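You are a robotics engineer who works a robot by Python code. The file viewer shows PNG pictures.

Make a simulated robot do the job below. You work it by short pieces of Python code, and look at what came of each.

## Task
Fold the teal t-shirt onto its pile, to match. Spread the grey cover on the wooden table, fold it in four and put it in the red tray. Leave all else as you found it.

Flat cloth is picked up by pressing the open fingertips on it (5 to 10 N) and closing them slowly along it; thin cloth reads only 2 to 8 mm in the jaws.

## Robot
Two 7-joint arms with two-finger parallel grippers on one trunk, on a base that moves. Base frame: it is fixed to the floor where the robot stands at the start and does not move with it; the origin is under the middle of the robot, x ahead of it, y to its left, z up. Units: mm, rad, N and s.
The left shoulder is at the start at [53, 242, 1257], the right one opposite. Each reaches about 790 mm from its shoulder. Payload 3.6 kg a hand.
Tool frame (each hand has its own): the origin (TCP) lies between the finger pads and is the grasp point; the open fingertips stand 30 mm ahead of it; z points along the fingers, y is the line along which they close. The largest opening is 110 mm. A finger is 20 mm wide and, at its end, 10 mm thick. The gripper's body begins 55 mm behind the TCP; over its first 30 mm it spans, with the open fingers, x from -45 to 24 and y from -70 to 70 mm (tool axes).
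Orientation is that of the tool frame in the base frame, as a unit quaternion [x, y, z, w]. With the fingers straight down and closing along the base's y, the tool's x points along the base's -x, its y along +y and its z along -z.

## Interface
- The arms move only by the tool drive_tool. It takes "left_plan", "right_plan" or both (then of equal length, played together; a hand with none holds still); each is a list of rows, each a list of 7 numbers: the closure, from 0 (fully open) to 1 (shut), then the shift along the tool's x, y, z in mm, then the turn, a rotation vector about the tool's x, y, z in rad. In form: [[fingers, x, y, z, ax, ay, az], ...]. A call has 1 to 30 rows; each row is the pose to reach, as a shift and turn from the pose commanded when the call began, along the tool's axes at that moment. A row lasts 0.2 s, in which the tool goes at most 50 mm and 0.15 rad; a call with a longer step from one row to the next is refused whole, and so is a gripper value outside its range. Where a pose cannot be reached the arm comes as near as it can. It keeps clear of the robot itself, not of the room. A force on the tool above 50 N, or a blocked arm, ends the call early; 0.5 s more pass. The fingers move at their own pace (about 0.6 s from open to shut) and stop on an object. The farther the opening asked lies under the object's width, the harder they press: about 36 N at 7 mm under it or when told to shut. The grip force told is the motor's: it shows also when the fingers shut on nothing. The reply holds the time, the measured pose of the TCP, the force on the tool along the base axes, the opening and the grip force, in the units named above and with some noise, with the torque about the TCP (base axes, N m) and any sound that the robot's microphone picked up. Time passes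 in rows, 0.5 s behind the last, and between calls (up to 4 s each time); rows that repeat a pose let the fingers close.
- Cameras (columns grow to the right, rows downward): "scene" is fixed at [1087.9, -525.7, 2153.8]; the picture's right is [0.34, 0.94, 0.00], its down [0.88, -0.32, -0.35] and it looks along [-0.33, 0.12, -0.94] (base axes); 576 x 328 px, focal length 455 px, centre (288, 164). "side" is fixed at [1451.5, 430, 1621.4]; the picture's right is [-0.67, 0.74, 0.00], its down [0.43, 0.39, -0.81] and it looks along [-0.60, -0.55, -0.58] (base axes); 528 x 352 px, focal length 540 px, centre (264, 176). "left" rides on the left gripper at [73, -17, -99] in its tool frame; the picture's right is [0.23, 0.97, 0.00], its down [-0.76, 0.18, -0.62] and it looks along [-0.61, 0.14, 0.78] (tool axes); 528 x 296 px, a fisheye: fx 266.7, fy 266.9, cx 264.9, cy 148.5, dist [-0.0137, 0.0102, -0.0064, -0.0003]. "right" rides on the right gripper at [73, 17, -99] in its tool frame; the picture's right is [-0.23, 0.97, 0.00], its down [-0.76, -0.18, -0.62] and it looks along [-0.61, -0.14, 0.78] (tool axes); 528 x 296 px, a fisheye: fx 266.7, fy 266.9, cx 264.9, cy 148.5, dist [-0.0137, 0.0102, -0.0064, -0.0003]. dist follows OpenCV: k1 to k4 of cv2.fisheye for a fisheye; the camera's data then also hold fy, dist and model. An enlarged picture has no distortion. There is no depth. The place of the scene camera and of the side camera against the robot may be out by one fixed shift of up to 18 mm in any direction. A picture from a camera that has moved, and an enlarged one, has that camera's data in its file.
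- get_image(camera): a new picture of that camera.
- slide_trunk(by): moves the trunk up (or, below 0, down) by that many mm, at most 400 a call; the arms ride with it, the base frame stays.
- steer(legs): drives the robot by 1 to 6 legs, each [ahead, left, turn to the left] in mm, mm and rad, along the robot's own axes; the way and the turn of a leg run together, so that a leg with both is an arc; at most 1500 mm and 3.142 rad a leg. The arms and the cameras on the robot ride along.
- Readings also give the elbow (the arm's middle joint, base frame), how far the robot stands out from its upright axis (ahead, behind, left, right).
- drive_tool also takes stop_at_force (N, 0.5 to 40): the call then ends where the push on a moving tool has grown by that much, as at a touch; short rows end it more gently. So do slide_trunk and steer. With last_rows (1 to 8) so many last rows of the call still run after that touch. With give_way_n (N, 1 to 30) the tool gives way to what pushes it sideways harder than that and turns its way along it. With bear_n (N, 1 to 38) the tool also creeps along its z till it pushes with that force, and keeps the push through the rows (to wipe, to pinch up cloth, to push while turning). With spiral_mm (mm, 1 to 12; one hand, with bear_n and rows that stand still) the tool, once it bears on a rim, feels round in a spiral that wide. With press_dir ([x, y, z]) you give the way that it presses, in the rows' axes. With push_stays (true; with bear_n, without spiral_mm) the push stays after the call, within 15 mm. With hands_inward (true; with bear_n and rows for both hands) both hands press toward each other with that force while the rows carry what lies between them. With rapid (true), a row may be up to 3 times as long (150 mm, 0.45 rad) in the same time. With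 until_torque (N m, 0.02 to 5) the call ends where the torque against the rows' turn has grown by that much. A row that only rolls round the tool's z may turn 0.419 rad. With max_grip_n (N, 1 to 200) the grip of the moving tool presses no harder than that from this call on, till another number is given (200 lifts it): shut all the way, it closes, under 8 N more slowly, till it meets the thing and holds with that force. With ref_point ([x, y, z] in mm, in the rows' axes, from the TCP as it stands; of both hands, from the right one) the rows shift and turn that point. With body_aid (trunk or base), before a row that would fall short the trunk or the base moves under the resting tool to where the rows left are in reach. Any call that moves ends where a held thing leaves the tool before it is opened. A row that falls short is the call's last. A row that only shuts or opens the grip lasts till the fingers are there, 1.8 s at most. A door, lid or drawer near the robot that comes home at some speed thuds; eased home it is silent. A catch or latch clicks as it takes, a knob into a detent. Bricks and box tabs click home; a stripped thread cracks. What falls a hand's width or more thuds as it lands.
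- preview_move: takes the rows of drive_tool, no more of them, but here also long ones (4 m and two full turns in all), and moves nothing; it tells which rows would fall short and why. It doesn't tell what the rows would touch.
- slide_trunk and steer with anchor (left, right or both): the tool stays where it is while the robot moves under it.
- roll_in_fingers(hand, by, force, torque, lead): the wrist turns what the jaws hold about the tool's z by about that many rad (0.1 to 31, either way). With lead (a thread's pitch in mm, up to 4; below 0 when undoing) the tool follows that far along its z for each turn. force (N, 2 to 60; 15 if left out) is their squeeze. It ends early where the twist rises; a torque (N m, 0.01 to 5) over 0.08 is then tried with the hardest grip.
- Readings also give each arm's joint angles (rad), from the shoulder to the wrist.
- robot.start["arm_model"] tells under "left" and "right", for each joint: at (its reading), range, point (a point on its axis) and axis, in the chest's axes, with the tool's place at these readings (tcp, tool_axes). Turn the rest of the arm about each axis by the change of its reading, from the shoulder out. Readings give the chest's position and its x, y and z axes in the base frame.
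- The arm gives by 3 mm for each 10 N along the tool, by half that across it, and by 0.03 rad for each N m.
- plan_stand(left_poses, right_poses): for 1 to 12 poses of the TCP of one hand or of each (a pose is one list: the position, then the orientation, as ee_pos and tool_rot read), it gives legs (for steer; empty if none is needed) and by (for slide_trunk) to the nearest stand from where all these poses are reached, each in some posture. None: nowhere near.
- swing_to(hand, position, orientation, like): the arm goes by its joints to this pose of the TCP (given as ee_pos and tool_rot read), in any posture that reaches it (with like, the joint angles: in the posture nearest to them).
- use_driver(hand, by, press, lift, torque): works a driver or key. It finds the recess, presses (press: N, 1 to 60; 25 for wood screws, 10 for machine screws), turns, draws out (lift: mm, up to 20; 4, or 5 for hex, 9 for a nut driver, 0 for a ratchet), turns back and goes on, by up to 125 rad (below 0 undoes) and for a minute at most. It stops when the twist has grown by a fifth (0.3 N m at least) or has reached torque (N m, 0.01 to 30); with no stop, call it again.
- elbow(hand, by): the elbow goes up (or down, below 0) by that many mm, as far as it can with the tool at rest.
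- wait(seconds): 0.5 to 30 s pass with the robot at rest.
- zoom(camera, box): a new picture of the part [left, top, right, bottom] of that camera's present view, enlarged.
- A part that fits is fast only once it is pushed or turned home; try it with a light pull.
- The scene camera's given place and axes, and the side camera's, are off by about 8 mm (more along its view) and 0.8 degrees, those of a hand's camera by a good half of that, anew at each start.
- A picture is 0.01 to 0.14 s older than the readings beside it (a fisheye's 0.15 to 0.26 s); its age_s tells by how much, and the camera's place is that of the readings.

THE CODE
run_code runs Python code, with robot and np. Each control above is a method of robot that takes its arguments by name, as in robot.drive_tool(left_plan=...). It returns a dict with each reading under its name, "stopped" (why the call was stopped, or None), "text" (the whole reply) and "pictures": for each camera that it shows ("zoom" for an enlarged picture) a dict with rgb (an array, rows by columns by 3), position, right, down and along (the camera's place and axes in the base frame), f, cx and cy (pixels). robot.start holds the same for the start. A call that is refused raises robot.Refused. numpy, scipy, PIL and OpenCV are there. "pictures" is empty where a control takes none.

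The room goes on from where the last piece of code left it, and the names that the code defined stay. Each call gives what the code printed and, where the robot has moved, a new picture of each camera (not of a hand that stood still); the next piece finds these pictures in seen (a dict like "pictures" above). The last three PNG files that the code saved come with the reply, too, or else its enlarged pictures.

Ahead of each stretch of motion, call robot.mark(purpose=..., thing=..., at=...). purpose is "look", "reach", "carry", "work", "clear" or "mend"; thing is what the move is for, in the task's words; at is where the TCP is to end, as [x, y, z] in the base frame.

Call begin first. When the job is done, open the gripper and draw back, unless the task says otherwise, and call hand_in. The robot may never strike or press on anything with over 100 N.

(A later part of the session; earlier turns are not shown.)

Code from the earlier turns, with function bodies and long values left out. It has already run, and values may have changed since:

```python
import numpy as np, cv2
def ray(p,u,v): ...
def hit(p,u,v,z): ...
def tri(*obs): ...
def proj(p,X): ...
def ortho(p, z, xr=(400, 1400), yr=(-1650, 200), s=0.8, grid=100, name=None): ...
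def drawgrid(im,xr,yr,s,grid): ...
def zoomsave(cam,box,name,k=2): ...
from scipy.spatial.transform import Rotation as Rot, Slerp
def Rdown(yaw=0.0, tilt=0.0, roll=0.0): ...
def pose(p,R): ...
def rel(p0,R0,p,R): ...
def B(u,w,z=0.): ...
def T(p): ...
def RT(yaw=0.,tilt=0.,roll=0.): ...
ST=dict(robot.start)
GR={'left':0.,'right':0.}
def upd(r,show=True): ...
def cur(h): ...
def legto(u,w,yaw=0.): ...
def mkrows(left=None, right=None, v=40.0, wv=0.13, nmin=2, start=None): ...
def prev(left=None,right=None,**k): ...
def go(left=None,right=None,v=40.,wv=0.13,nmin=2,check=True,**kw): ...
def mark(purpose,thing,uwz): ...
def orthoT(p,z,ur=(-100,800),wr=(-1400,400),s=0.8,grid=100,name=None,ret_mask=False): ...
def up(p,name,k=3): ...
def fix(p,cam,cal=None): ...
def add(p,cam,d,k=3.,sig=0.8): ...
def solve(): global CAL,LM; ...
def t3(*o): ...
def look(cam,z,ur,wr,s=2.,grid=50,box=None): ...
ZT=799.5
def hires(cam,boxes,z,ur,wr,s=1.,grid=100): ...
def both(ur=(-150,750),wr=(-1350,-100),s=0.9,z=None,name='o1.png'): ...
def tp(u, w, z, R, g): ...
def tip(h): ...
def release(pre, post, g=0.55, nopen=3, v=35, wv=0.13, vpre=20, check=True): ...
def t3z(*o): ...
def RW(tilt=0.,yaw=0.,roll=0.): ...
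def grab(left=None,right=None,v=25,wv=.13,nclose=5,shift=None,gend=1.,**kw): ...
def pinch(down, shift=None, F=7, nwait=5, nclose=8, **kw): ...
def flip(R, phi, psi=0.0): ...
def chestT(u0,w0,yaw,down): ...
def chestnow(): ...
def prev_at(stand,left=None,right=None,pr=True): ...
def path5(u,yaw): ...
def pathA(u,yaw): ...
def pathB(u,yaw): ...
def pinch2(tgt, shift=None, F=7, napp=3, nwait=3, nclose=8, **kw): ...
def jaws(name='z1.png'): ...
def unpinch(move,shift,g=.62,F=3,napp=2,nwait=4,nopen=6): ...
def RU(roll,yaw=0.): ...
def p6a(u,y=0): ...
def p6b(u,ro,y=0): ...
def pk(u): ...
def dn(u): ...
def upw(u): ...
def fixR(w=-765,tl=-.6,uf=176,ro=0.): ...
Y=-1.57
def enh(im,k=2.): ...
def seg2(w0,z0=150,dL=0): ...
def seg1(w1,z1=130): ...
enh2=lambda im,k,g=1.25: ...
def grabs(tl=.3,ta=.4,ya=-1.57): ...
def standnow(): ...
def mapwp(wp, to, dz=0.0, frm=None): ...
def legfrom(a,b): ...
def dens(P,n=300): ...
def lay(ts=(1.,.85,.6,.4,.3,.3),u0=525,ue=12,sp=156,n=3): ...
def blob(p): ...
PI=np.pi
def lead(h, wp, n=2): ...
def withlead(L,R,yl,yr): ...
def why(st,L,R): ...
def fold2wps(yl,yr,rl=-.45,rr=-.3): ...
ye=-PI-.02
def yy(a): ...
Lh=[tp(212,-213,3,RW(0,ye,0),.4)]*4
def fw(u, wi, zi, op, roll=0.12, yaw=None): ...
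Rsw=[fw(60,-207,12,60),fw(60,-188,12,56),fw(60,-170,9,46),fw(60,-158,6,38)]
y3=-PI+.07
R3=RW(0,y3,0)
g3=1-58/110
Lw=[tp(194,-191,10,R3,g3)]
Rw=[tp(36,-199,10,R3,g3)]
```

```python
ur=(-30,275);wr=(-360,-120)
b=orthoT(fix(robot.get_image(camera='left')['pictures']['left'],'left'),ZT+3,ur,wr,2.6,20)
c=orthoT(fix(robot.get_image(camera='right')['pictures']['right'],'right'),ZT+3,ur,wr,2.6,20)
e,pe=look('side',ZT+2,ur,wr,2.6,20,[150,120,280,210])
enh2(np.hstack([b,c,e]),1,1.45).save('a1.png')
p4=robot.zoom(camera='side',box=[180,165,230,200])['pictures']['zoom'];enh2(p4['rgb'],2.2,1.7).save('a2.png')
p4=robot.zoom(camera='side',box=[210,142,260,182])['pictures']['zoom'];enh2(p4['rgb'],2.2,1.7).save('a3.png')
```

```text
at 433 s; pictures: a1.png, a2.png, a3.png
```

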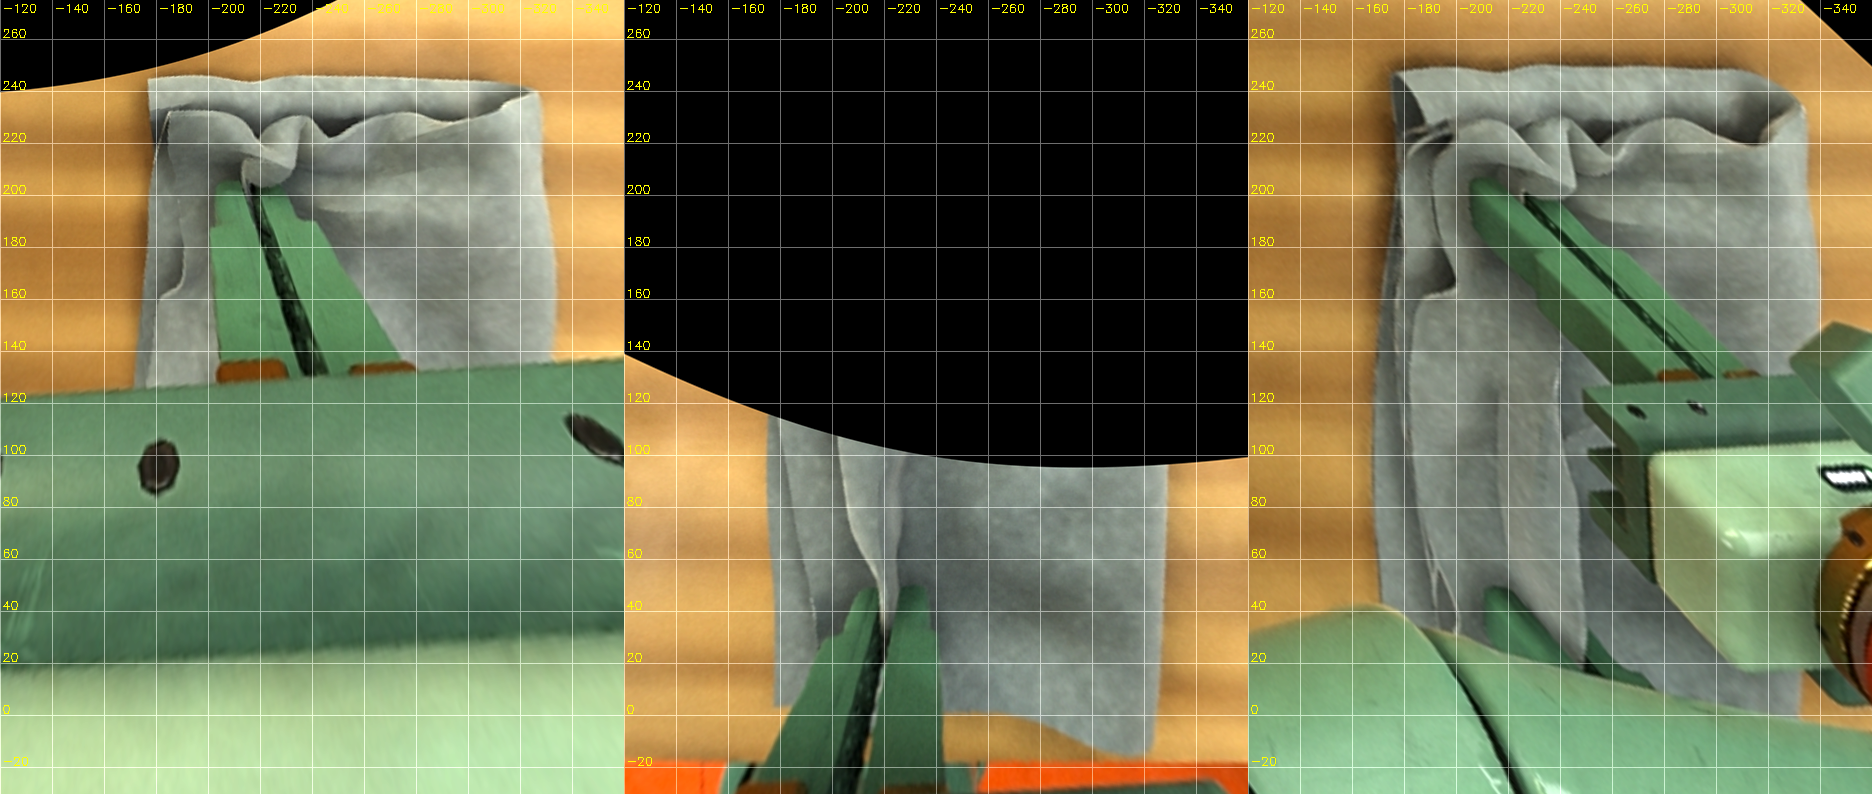

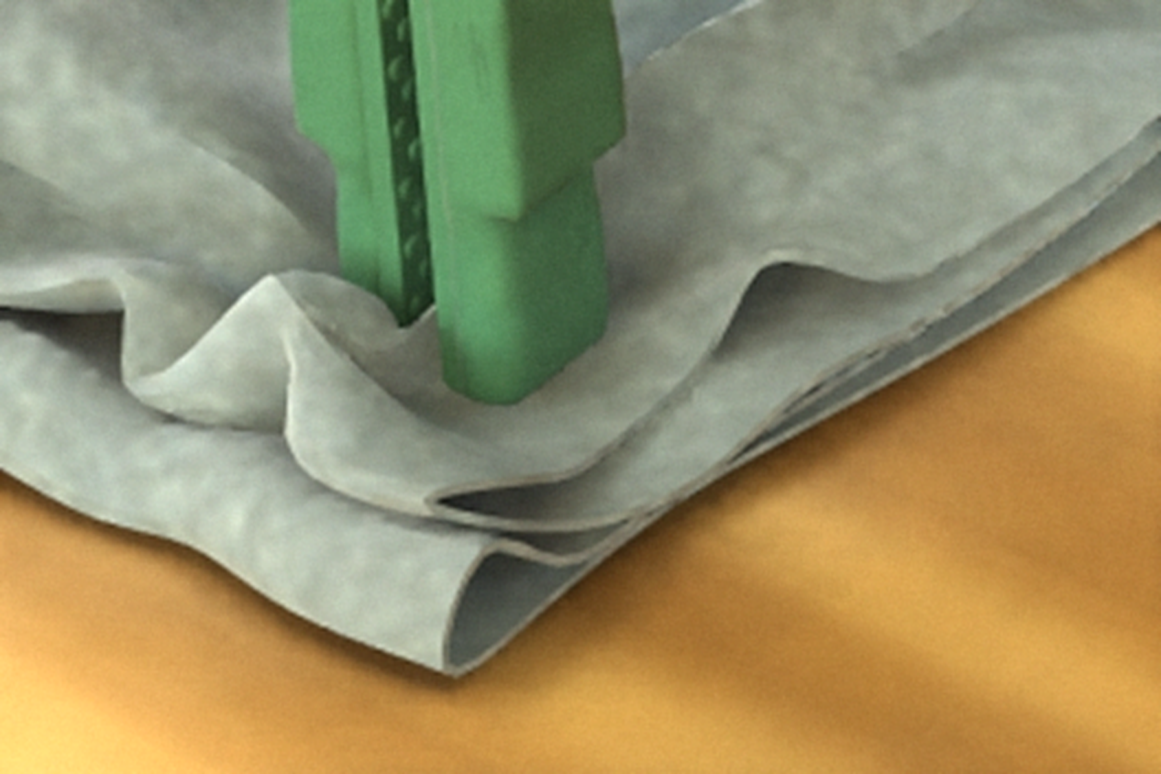

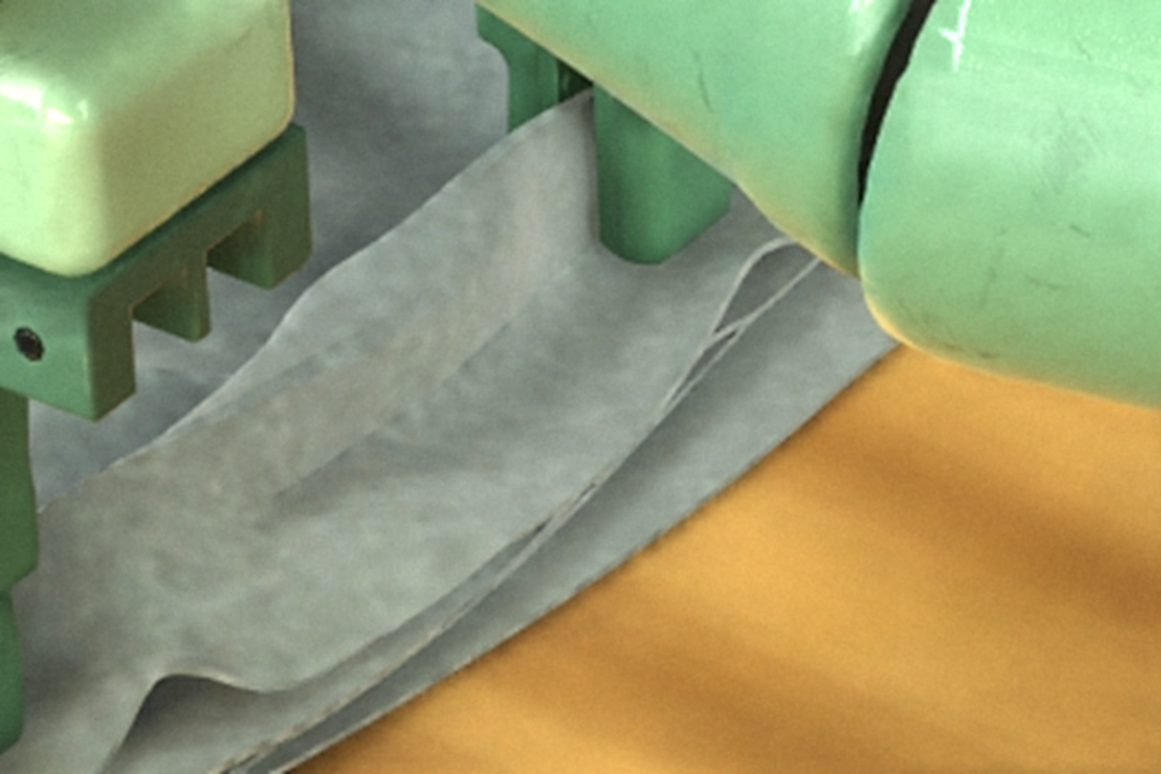

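```python
mark('mend','grey cover',tp(36,-197,2,R3,1)[0])
r=unpinch({'left':(0,0,0),'right':(0,0,0)},{'left':(-1.9,27,0),'right':(-1.9,27,0)},g=1-60/110,F=5,napp=1,nwait=0,nopen=11)
print(tip('left'),tip('right'),ST['left_moment'],ST['right_moment'])
p1=robot.zoom(camera='right',box=[120,0,450,200])['pictures']['zoom'];enh2(p1['rgb'],2,1.6).save('a1.png')
p2=robot.zoom(camera='left',box=[150,0,460,210])['pictures']['zoom'];enh2(p2['rgb'],2,1.4).save('a2.png')
p4=robot.zoom(camera='side',box=[150,120,280,210])['pictures']['zoom'];enh2(p4['rgb'],2.2,1.6).save('a3.png')
```

```text
left uwz [ 193.3 -190.2  831.5] F [-0.4, -1.4, 4.1] w 59.8 gf 0.1 elb [168.  97. 995.]
right uwz [  35.3 -197.4  832.7] F [0.7, -1.4, 5.1] w 59.4 gf 0.0 elb [ -67. -465. 1060.]
stopped: None | base [-254. -156.] -0.647 chest z 1194.9 t 435.9
["left joints allow a turn about the tool's z of: [2.269, -3.665]", "right joints allow a turn about the tool's z of: [2.443, -4.014]"]
[ 193.2 -190.2    2. ] [  35.4 -197.5    3.2] [0.05, -0.02, 0.02] [-0.11, -0.04, 0.04]
at 436 s; pictures: scene, right, left, side, a1.png, a2.png, a3.png
```

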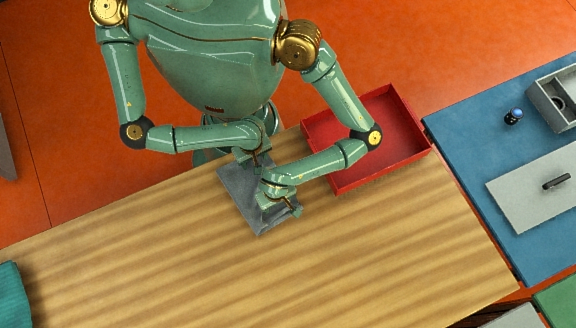

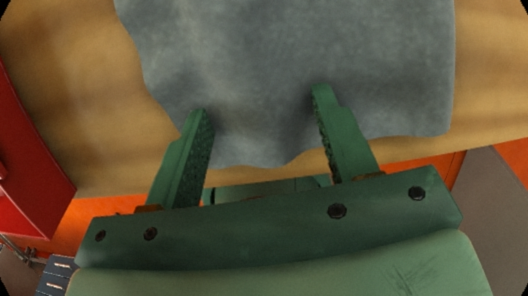

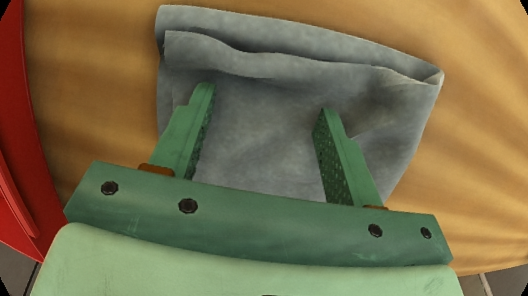

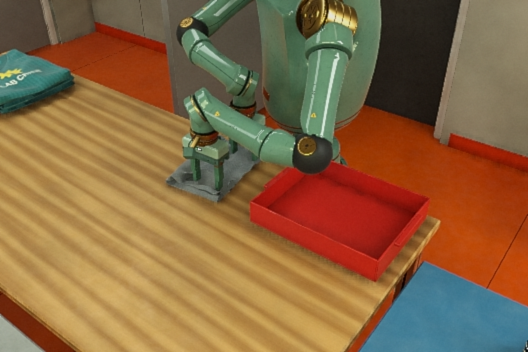

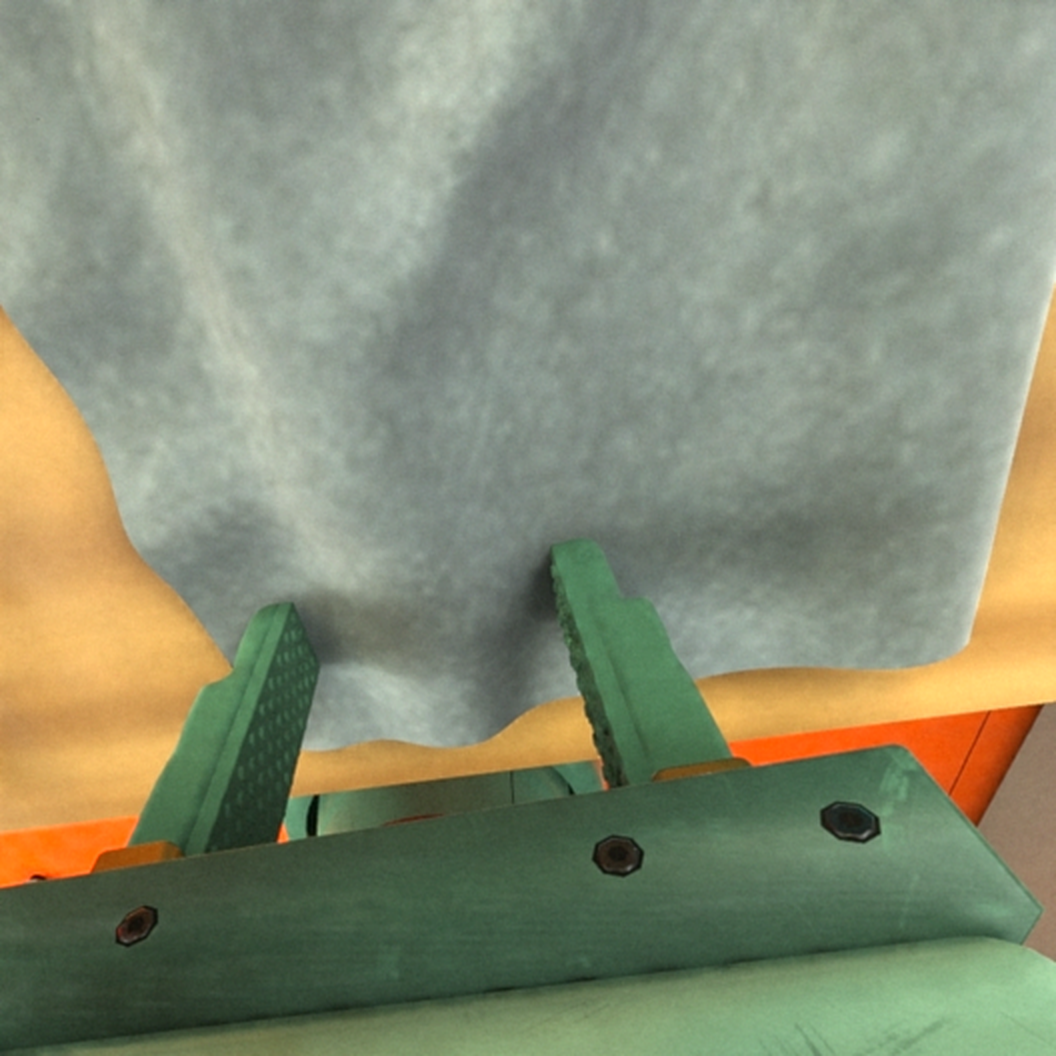

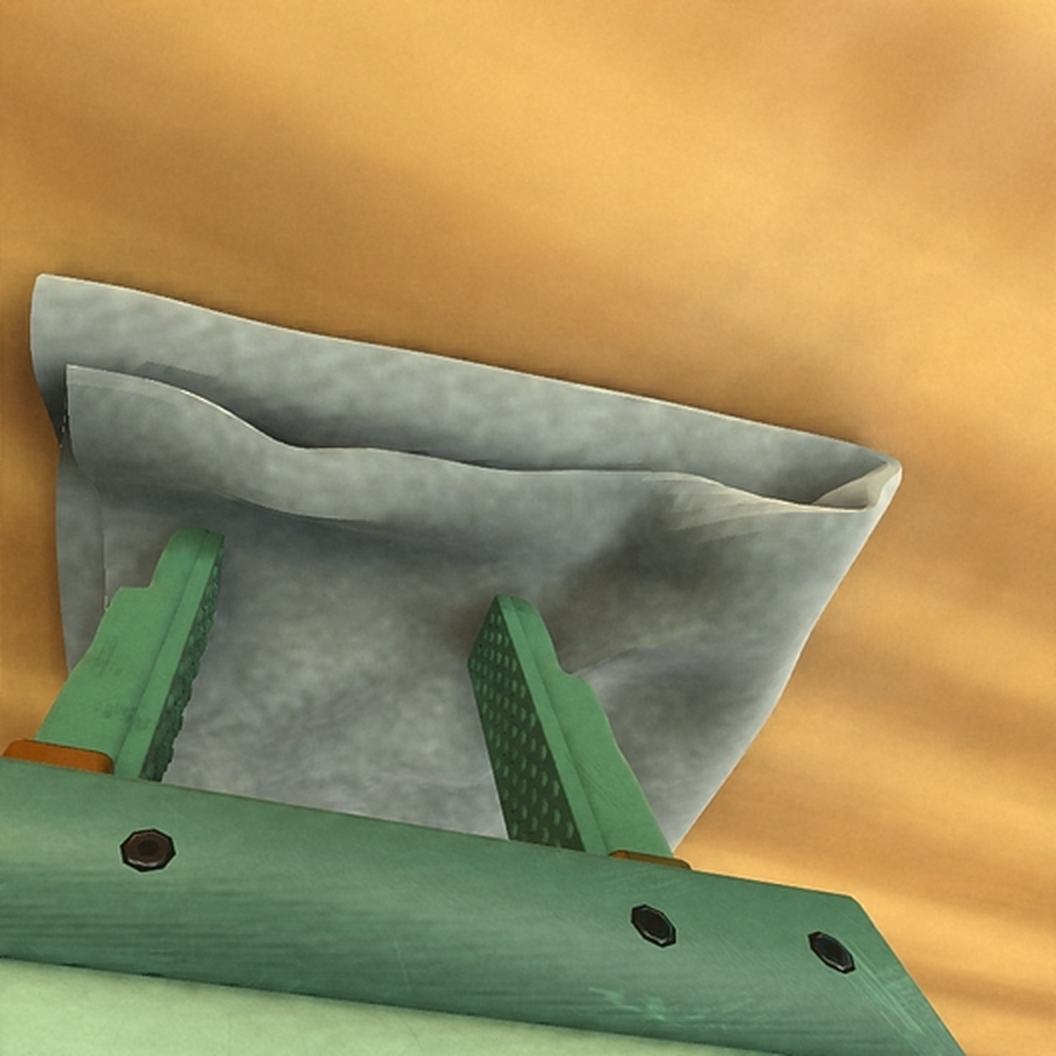

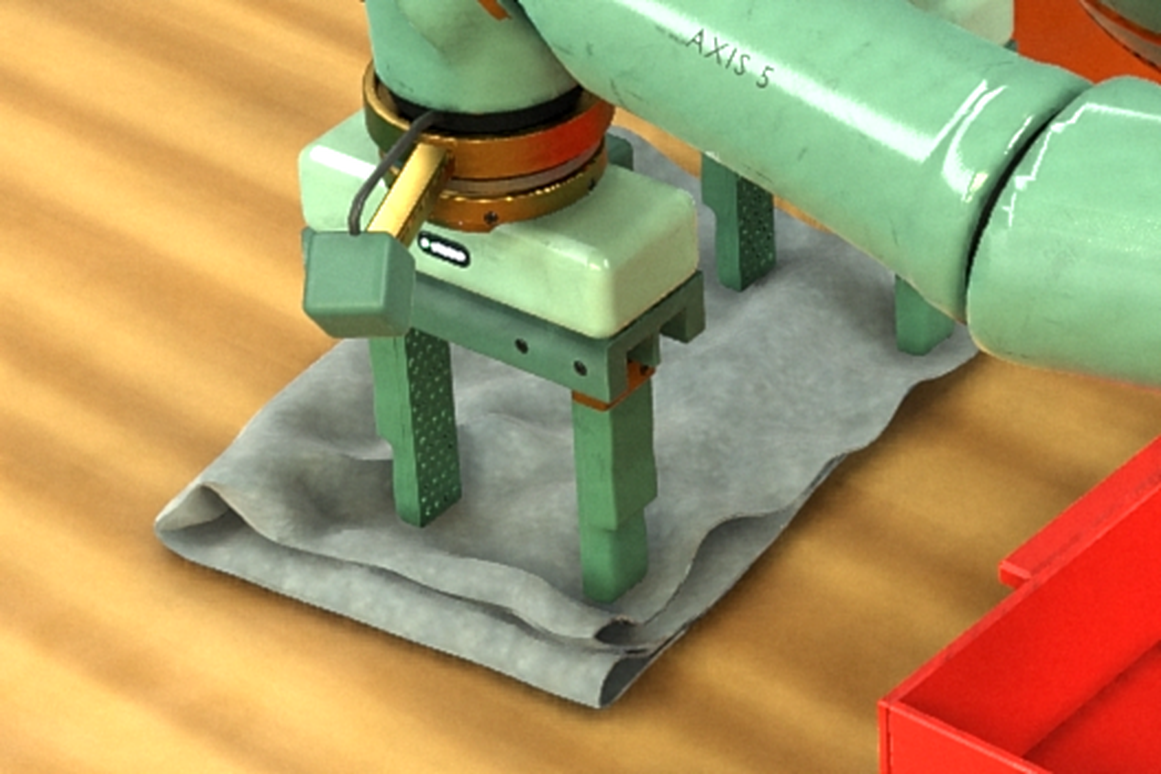

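```python
ur=(-30,275);wr=(-340,-100)
b=orthoT(fix(robot.get_image(camera='left')['pictures']['left'],'left'),ZT+5,ur,wr,2.6,20)
c=orthoT(fix(robot.get_image(camera='right')['pictures']['right'],'right'),ZT+5,ur,wr,2.6,20)
e,pe=look('side',ZT+3,ur,wr,2.6,20,[150,120,280,210])
f,pf=look('scene',ZT+5,ur,wr,2.6,20,[205,140,315,250])
enh2(np.hstack([b,c,e]),1,1.45).save('a1.png');enh2(f,1,1.4).save('a2.png')
p4=robot.zoom(camera='side',box=[205,150,265,205])['pictures']['zoom'];enh2(p4['rgb'],2.2,1.7).save('a3.png')
```

```text
at 436 s; pictures: a1.png, a2.png, a3.png
```

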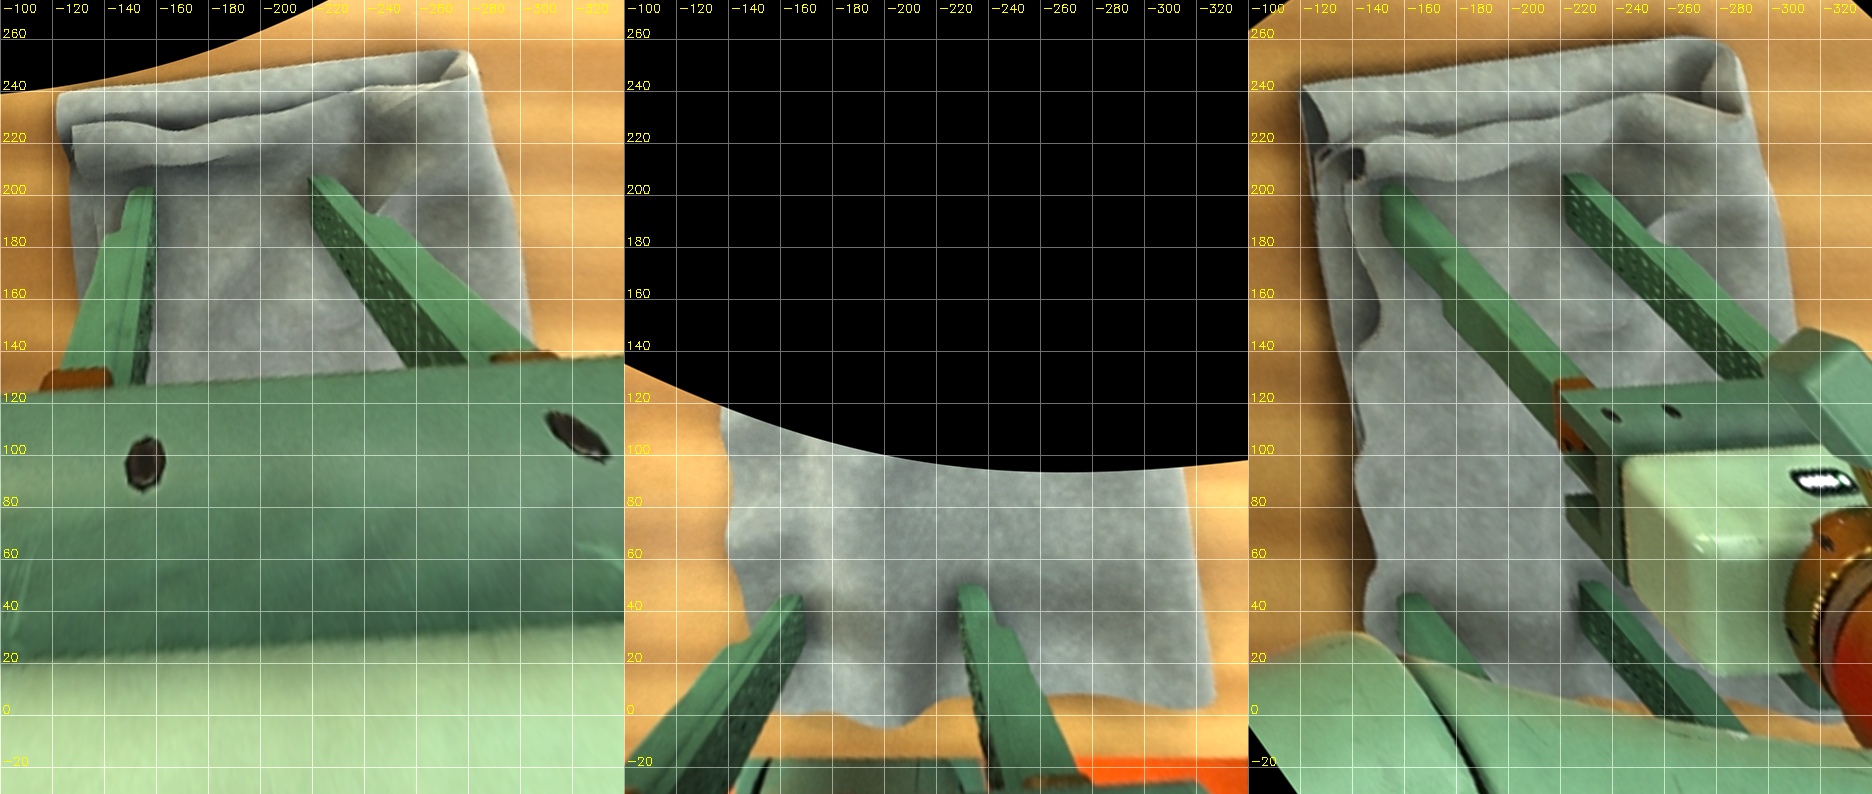

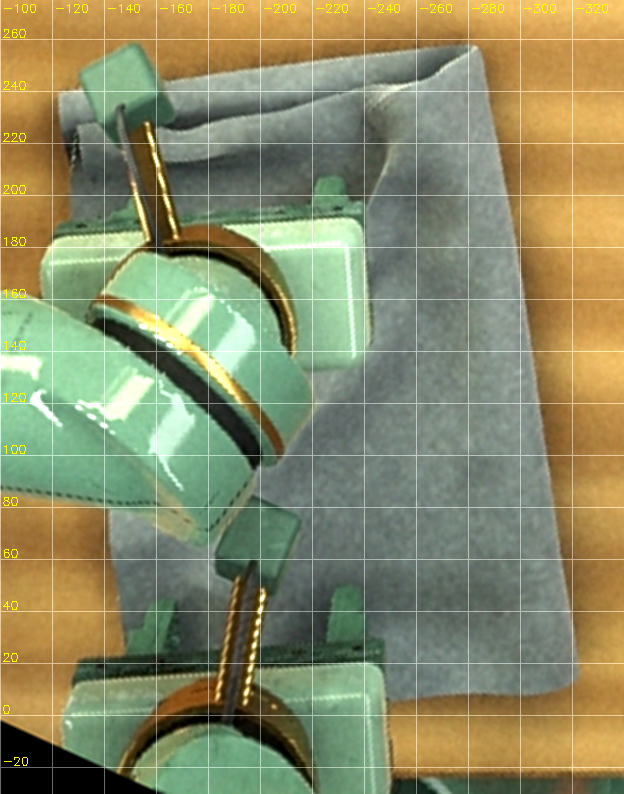

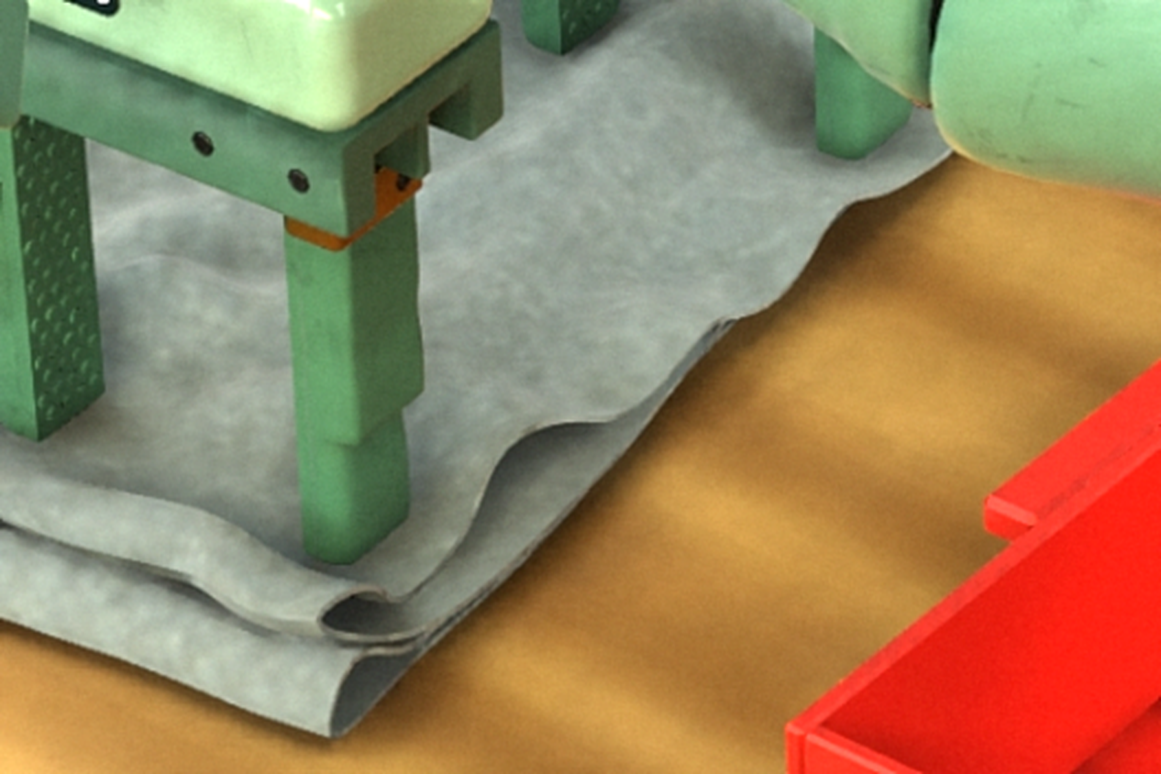

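```python
def plan3(yl,yr,tg=1.1,uc=122,wc=-233):
    gp=.13
    L=[tp(150,-215,80,RW(0,-2.3,0),.3),tp(uc,wc,40,RW(0,-1.414,0),gp),tp(uc,wc,2,RW(0,-1.414,0),gp),tp(uc,wc,2,RW(0,-2.3,0),gp),tp(17,wc,2,RW(0,-PI,0),gp),
       tp(-20,-180,70,RW(.4,(yl-PI)/2,0),.4),tp(-80,-145,30,RW(tg,yl,0),.5),tp(-28,-145,-8,RW(tg,yl,0),.5),tp(-28,-145,5,RW(tg,yl,0),1),tp(20,-145,110,RW(.8,yl,0),1),tp(60,-145,240,RW(.6,yl,0),1)]
    w_=tp(-110,-370,60,RW(tg,yr,0),.5)
    R=[tp(-40,-370,90,RW(.5,(yr-PI)/2,0),.5),w_,w_,w_,w_,w_,tp(-80,-321,30,RW(tg,yr,0),.5),tp(-28,-321,-8,RW(tg,yr,0),.5),tp(-28,-321,5,RW(tg,yr,0),1),tp(20,-321,110,RW(.8,yr,0),1),tp(60,-321,240,RW(.6,yr,0),1)]
    return L,R
for yl,yr in[(Y,Y),(Y,-3*PI/2),(-3*PI/2,-3*PI/2)]:
  for st in[(-420,-233,0,65),(-470,-233,0,65),(-470,-233,0,130),(-520,-233,0,170)]:
    print(round(yl,2),round(yr,2),st,why(st,*plan3(yl,yr)))
```

```text
-1.57 -1.57 (-420, -233, 0, 65) l:7, 8  the arm would meet the robot's body 56.0 mm and 0.593 rad | r:2, 3, 4, 5, 6, 7, 8, 9, 10  joint 3, 4, 5 at its end  84.0 mm and 0.873 rad
-1.57 -1.57 (-470, -233, 0, 65) r:2, 3, 4, 5, 6, 7, 8, 9, 10  joint 3, 5 at its end  74.0 mm and 0.768 rad
-1.57 -1.57 (-470, -233, 0, 130) l:7, 8  the arm would meet the robot's body 36.0 mm and 0.384 rad | r:2, 3, 4, 5, 6, 7, 8, 9, 10  joint 4, 5 at its end  82.0 mm and 0.838 rad
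-1.57 -1.57 (-520, -233, 0, 170) l:7  the arm would meet the robot's body 9.0 mm and 0.105 rad | r:2, 3, 4, 5, 6, 7, 8, 9, 10  joint 4, 5 at its end  63.0 mm and 0.663 rad
-1.57 -4.71 (-420, -233, 0, 65) l:7, 8  the arm would meet the robot's body 56.0 mm and 0.593 rad | r:2, 3, 4, 5, 6, 7, 8, 9, 10, 11  joint 4, 5 at its end  89.0 mm and 0.977 rad
-1.57 -4.71 (-470, -233, 0, 65) r:2, 3, 4, 5, 6, 7, 8, 9, 10  joint 5 at its end  84.0 mm and 0.925 rad
-1.57 -4.71 (-470, -233, 0, 130) l:7, 8  the arm would meet the robot's body 36.0 mm and 0.384 rad | r:2, 3, 4, 5, 6, 7, 8, 9, 10  joint 4, 5 at its end  86.0 mm and 0.942 rad
-1.57 -4.71 (-520, -233, 0, 170) l:7  the arm would meet the robot's body 9.0 mm and 0.105 rad | r:2, 3, 4, 5, 6, 7, 8, 9, 10  joint 4, 5 at its end  70.0 mm and 0.768 rad
-4.71 -4.71 (-420, -233, 0, 65) l:7, 8, 9, 11  the arm would meet the robot's body 63.0 mm and 0.681 rad | r:2, 3, 4, 5, 6, 7, 8, 9, 10, 11  joint 4, 5 at its end  89.0 mm and 0.977 rad
-4.71 -4.71 (-470, -233, 0, 65) r:2, 3, 4, 5, 6, 7, 8, 9, 10  joint 5 at its end  84.0 mm and 0.925 rad
-4.71 -4.71 (-470, -233, 0, 130) l:7, 8  the arm would meet the robot's body 42.0 mm and 0.471 rad | r:2, 3, 4, 5, 6, 7, 8, 9, 10  joint 4, 5 at its end  86.0 mm and 0.942 rad
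-4.71 -4.71 (-520, -233, 0, 170) l:7  the arm would meet the robot's body 8.0 mm and 0.087 rad | r:2, 3, 4, 5, 6, 7, 8, 9, 10  joint 4, 5 at its end  70.0 mm and 0.768 rad
at 436 s; pictures: scene, side
```

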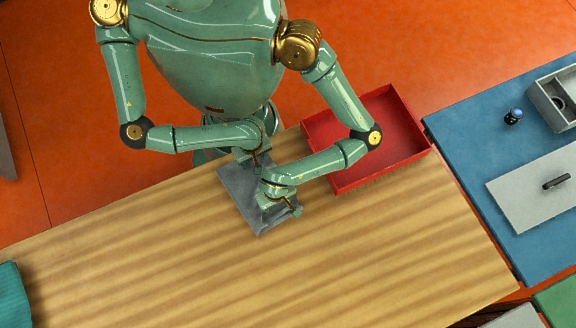

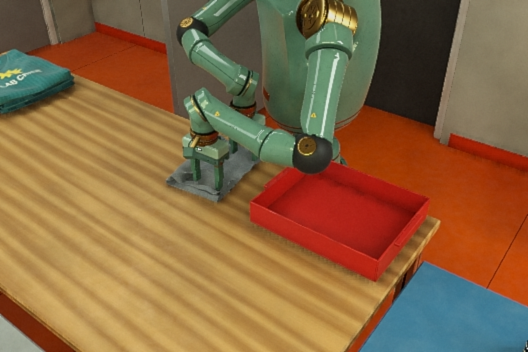

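```python
print(ST['left_joint angles'],ST['right_joint angles'])
am=robot.start['arm_model']
for h in am:
    print(h,am[h].keys() if isinstance(am[h],dict) else type(am[h]))
    print(am[h])
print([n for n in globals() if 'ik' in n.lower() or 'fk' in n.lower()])
```

```text
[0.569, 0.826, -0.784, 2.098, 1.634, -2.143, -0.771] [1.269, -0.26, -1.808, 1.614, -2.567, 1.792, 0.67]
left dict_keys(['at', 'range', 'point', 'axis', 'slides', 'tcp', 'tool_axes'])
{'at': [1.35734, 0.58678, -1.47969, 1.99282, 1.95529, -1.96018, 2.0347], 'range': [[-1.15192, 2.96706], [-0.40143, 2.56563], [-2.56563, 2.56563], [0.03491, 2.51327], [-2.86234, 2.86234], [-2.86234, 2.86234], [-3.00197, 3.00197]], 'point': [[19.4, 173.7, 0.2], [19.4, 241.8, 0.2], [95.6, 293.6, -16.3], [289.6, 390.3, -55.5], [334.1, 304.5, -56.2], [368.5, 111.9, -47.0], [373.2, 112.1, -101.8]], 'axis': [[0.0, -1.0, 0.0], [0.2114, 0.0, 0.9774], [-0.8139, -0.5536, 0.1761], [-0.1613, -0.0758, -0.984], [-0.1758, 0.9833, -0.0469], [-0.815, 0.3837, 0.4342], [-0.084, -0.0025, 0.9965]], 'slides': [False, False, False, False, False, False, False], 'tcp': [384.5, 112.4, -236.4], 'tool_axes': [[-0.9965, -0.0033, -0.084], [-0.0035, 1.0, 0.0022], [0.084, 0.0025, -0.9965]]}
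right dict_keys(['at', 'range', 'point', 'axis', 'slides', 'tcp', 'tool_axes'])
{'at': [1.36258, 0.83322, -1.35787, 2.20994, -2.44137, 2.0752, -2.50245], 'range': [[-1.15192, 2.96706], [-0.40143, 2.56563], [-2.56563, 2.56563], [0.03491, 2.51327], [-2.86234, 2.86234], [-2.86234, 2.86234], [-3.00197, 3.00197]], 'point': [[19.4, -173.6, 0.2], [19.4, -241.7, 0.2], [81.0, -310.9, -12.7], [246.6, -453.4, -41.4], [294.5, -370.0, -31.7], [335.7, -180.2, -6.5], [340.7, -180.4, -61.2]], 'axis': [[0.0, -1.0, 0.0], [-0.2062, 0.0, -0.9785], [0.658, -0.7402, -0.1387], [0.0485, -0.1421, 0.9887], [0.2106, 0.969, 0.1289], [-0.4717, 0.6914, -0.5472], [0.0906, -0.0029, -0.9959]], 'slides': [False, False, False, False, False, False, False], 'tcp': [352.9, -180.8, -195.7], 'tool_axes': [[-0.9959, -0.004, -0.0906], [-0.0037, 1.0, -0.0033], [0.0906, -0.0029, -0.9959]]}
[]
at 436 s; pictures: none, as the robot has not moved
```

```python
from scipy.optimize import least_squares
def fk(h,q,pts=False):
    m=am[h];R=Rot.identity();t=np.zeros(3);P=[]
    for i in range(7):
        a=np.array(m['axis'][i]);p=np.array(m['point'][i]);Ri=Rot.from_rotvec(a/np.linalg.norm(a)*(q[i]-m['at'][i]))
        P.append(R.apply(p)+t)
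        t=R.apply(p-Ri.apply(p))+t;R=R*Ri
    p=R.apply(m['tcp'])+t;Rt=R*Rot.from_matrix(np.array(m['tool_axes']).T)
    return (p,Rt,P) if pts else (p,Rt)
c0,R0=chestnow()
for h in('left','right'):
    p,Rt=fk(h,ST[h+'_joint angles']);print(h,(c0+R0.apply(p)-cur(h)[0]).round(1),((R0*Rt).inv()*cur(h)[1]).magnitude())
def ik(h,st,wp,q0,wreg=.02):
    c1,R1=chestT(*st);p=R1.inv().apply(B(*wp[0])-c1);Rg=R1.inv()*wp[1];lo,hi=np.array(am[h]['range']).T
    def f(q):
        a,b=fk(h,q);return np.r_[(a-p)/100,(b*Rg.inv()).as_rotvec(),wreg*(q-q0)]
    s=least_squares(f,np.clip(q0,lo+.06,hi-.06),bounds=(lo+.05,hi-.05))
    e=f(s.x);a,b,P=fk(h,s.x,True)
    return s.x,np.linalg.norm(e[:3])*100,np.linalg.norm(e[3:6]),T(c1+R1.apply(P[3]))
rng=np.random.default_rng(0)
for st in[(-470,-233,0,65),(-540,-233,0,65)]:
  for tg in(.8,1.1):
    for h,w_ in(('left',-145),('right',-321)):
      for yr in(Y,-Y):
        for br in(-1,1):
            best=None
            for k in range(6):
                q0=np.array([.7,.6,-1.1,1.6,rng.uniform(-2.5,2.5),br*1.0,rng.uniform(-2.5,2.5)])
                q,ep,er,el=ik(h,st,tp(-28,w_,-5,RW(tg,yr,0),1),q0)
                if ep<2 and er<.02 and q[5]*br>0:
                    mg=np.min(np.minimum(q-np.array(am[h]['range'])[:,0],np.array(am[h]['range'])[:,1]-q))
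                    if best is None or mg>best[0]: best=(mg,q,el)
            print(st,tg,h,round(yr,1),br,None if best is None else (round(best[0],2),best[1].round(2),best[2].round()))
```

```text
left [-0.4  0.5  0.3] 0.0009259099648765095
right [-0.  -0.2  0.3] 0.0012584644282537842
(-470, -233, 0, 65) 0.8 left -1.6 -1 (np.float64(0.44), array([ 1.25,  0.46, -1.99,  2.08,  0.69, -1.87,  0.97]), array([-142.,  123., 1047.]))
(-470, -233, 0, 65) 0.8 left -1.6 1 (np.float64(0.35), array([-0.07, -0.06, -0.51,  2.08,  2.25,  1.38,  1.62]), array([-440.,  -23.,  882.]))
(-470, -233, 0, 65) 0.8 left 1.6 -1 (np.float64(0.44), array([ 1.33,  0.42, -2.09,  2.08,  0.73, -1.86, -2.09]), array([-128.,  113., 1066.]))
(-470, -233, 0, 65) 0.8 left 1.6 1 (np.float64(0.44), array([ 0.32,  0.38, -0.98,  2.08,  2.29,  1.71, -1.06]), array([-329.,  102.,  899.]))
(-470, -233, 0, 65) 0.8 right -1.6 -1 (np.float64(0.44), array([ 1.15,  0.49, -1.89,  2.08,  0.65, -1.88, -2.27]), array([-158., -598., 1028.]))
(-470, -233, 0, 65) 0.8 right -1.6 1 (np.float64(0.44), array([ 0.61,  0.5 , -1.3 ,  2.08,  2.36,  1.82, -0.81]), array([-261., -600.,  937.]))
(-470, -233, 0, 65) 0.8 right 1.6 -1 (np.float64(0.44), array([ 1.24,  0.46, -1.98,  2.08,  0.68, -1.87,  0.96]), array([-143., -590., 1045.]))
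(-470, -233, 0, 65) 0.8 right 1.6 1 (np.float64(0.44), array([ 0.34,  0.39, -1.  ,  2.08,  2.29,  1.72,  2.1 ]), array([-324., -571.,  901.]))
(-470, -233, 0, 65) 1.1 left -1.6 -1 (np.float64(0.52), array([ 0.57,  0.52, -1.45,  1.99, -0.1 , -1.72,  0.5 ]), array([-277.,  137.,  931.]))
(-470, -233, 0, 65) 1.1 left -1.6 1 (np.float64(0.05), array([ 1.48,  0.11, -2.52,  1.99,  2.43,  2.17, -2.95]), array([ -98.,   25., 1093.]))
(-470, -233, 0, 65) 1.1 left 1.6 -1 (np.float64(0.52), array([ 0.85,  0.51, -1.77,  1.99,  0.13, -1.91, -2.33]), array([-215.,  135.,  968.]))
(-470, -233, 0, 65) 1.1 left 1.6 1 (np.float64(0.52), array([ 0.42,  0.49, -1.28,  1.99,  1.97,  1.6 , -0.62]), array([-311.,  131.,  915.]))
(-470, -233, 0, 65) 1.1 right -1.6 -1 (np.float64(0.3), array([-0.13,  0.1 , -0.62,  1.99, -0.57, -0.99,  2.7 ]), array([-459., -490.,  884.]))
(-470, -233, 0, 65) 1.1 right -1.6 1 (np.float64(0.52), array([ 0.32,  0.46, -1.17,  1.99,  1.97,  1.52, -0.67]), array([-336., -588.,  905.]))
(-470, -233, 0, 65) 1.1 right 1.6 -1 (np.float64(0.52), array([ 0.77,  0.52, -1.67,  1.99,  0.05, -1.86,  0.72]), array([-233., -604.,  956.]))
(-470, -233, 0, 65) 1.1 right 1.6 1 (np.float64(0.05), array([ 1.48,  0.11, -2.52,  1.99,  2.43,  2.17, -2.95]), array([ -98., -491., 1092.]))
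(-540, -233, 0, 65) 0.8 left -1.6 -1 (np.float64(0.63), array([ 0.98,  0.5 , -1.54,  1.88,  0.55, -1.66,  0.46]), array([-252.,  132.,  997.]))
(-540, -233, 0, 65) 0.8 left -1.6 1 None
(-540, -233, 0, 65) 0.8 left 1.6 -1 (np.float64(0.48), array([ 1.16,  0.49, -1.75,  1.88,  0.61, -1.64, -2.52]), array([-224.,  130., 1031.]))
(-540, -233, 0, 65) 0.8 left 1.6 1 (np.float64(0.4), array([ 0.46,  0.32, -0.91,  1.88,  2.46,  1.6 , -1.06]), array([-355.,   86.,  908.]))
(-540, -233, 0, 65) 0.8 right -1.6 -1 (np.float64(0.45), array([ 1.12,  0.49, -1.71,  1.88,  0.6 , -1.64, -2.55]), array([-230., -597., 1024.]))
(-540, -233, 0, 65) 0.8 right -1.6 1 (np.float64(0.47), array([ 0.28,  0.14, -0.66,  1.88,  2.39,  1.51, -1.3 ]), array([-403., -501.,  885.]))
(-540, -233, 0, 65) 0.8 right 1.6 -1 (np.float64(0.63), array([ 1.19,  0.48, -1.79,  1.88,  0.63, -1.63,  0.66]), array([-219., -594., 1038.]))
(-540, -233, 0, 65) 0.8 right 1.6 1 (np.float64(0.48), array([ 0.26,  0.12, -0.63,  1.88,  2.38,  1.5 ,  1.81]), array([-408., -494.,  883.]))
(-540, -233, 0, 65) 1.1 left -1.6 -1 (np.float64(0.68), array([ 0.7 ,  0.48, -1.41,  1.83, -0.03, -1.56,  0.43]), array([-310.,  127.,  945.]))
(-540, -233, 0, 65) 1.1 left -1.6 1 (np.float64(0.63), array([ 0.29,  0.31, -0.9 ,  1.83,  2.14,  1.26,  2.37]), array([-404.,   82.,  892.]))
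(-540, -233, 0, 65) 1.1 left 1.6 -1 (np.float64(0.68), array([ 1.06,  0.46, -1.84,  1.83,  0.23, -1.74, -2.31]), array([-240.,  122., 1005.]))
(-540, -233, 0, 65) 1.1 left 1.6 1 (np.float64(0.68), array([ 0.4 ,  0.38, -1.03,  1.83,  2.15,  1.35, -0.69]), array([-378.,  100.,  904.]))
(-540, -233, 0, 65) 1.1 right -1.6 -1 (np.float64(0.38), array([ 0.78,  0.49, -1.51,  1.83,  0.03, -1.6 , -2.62]), array([-293., -595.,  958.]))
(-540, -233, 0, 65) 1.1 right -1.6 1 (np.float64(0.68), array([ 0.25,  0.27, -0.84,  1.83,  2.15,  1.21, -0.81]), array([-415., -538.,  888.]))
(-540, -233, 0, 65) 1.1 right 1.6 -1 (np.float64(0.68), array([ 0.3 ,  0.31, -0.9 ,  1.83, -0.3 , -1.26, -0.08]), array([-404., -548.,  892.]))
(-540, -233, 0, 65) 1.1 right 1.6 1 (np.float64(0.64), array([ 0.22,  0.24, -0.79,  1.83,  2.15,  1.18,  2.3 ]), array([-425., -529.,  885.]))
at 436 s; pictures: none, as the robot has not moved
```

```python
gp=1-96/110;ya=-PI/2+.157
Lw=[tp(193,-190,22,R3,GR['left']),tp(160,-212,55,RW(0,-2.3,0),.3),tp(122,-233,40,RW(0,ya,0),gp)]
Rw=[tp(35,-198,23,R3,GR['right']),tp(0,-330,110,RW(0,-PI,.15),.45),tp(-25,-470,170,RW(0,-PI,.3),.45)]
Lp=[tp(122,-233,2,RW(0,ya,0),gp),tp(122,-233,2,RW(0,ya-.86,0),gp),tp(97,-233,2,RW(0,ya-1.3,0),gp),tp(52,-233,2,RW(0,-PI,0),gp),tp(17,-233,2,RW(0,-PI,0),gp),tp(17,-233,60,RW(0,-PI,0),gp)]
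if prev(Lw+Lp,Rw+[Rw[-1]]*len(Lp)):
    mark('reach','grey cover',Lp[0][0])
    r=go(Lw,Rw,v=35,wv=.14)
    ur=(-30,275);wr=(-350,-100)
    f,pf=look('scene',ZT+5,ur,wr,2.6,20,[205,140,315,250])
    e,pe=look('side',ZT+3,ur,wr,2.6,20,[150,120,280,210])
    b=orthoT(fix(robot.get_image(camera='left')['pictures']['left'],'left'),ZT+5,ur,wr,2.6,20)
    enh2(np.hstack([f,e,b]),1,1.4).save('a1.png');enh2(pe['rgb'],2.2,1.6).save('a2.png')
```

```text
37 rows: every row is in reach
left uwz [ 123.  -231.7  867.8] F [0.0, 0.2, 0.0] w 96.2 gf 0.1 elb [ 203.   44. 1018.]
right uwz [ -24.3 -479.3  996.6] F [-0.3, 0.1, 0.1] w 59.6 gf 0.0 elb [-265. -693. 1142.]
stopped: None | base [-254. -156.] -0.647 chest z 1195.1 t 439.8
["left joints allow a turn about the tool's z of: [4.538, -1.745]", "right joints allow a turn about the tool's z of: [3.491, -3.142]"]
at 440 s; pictures: scene, right, left, side, a1.png, a2.png
```

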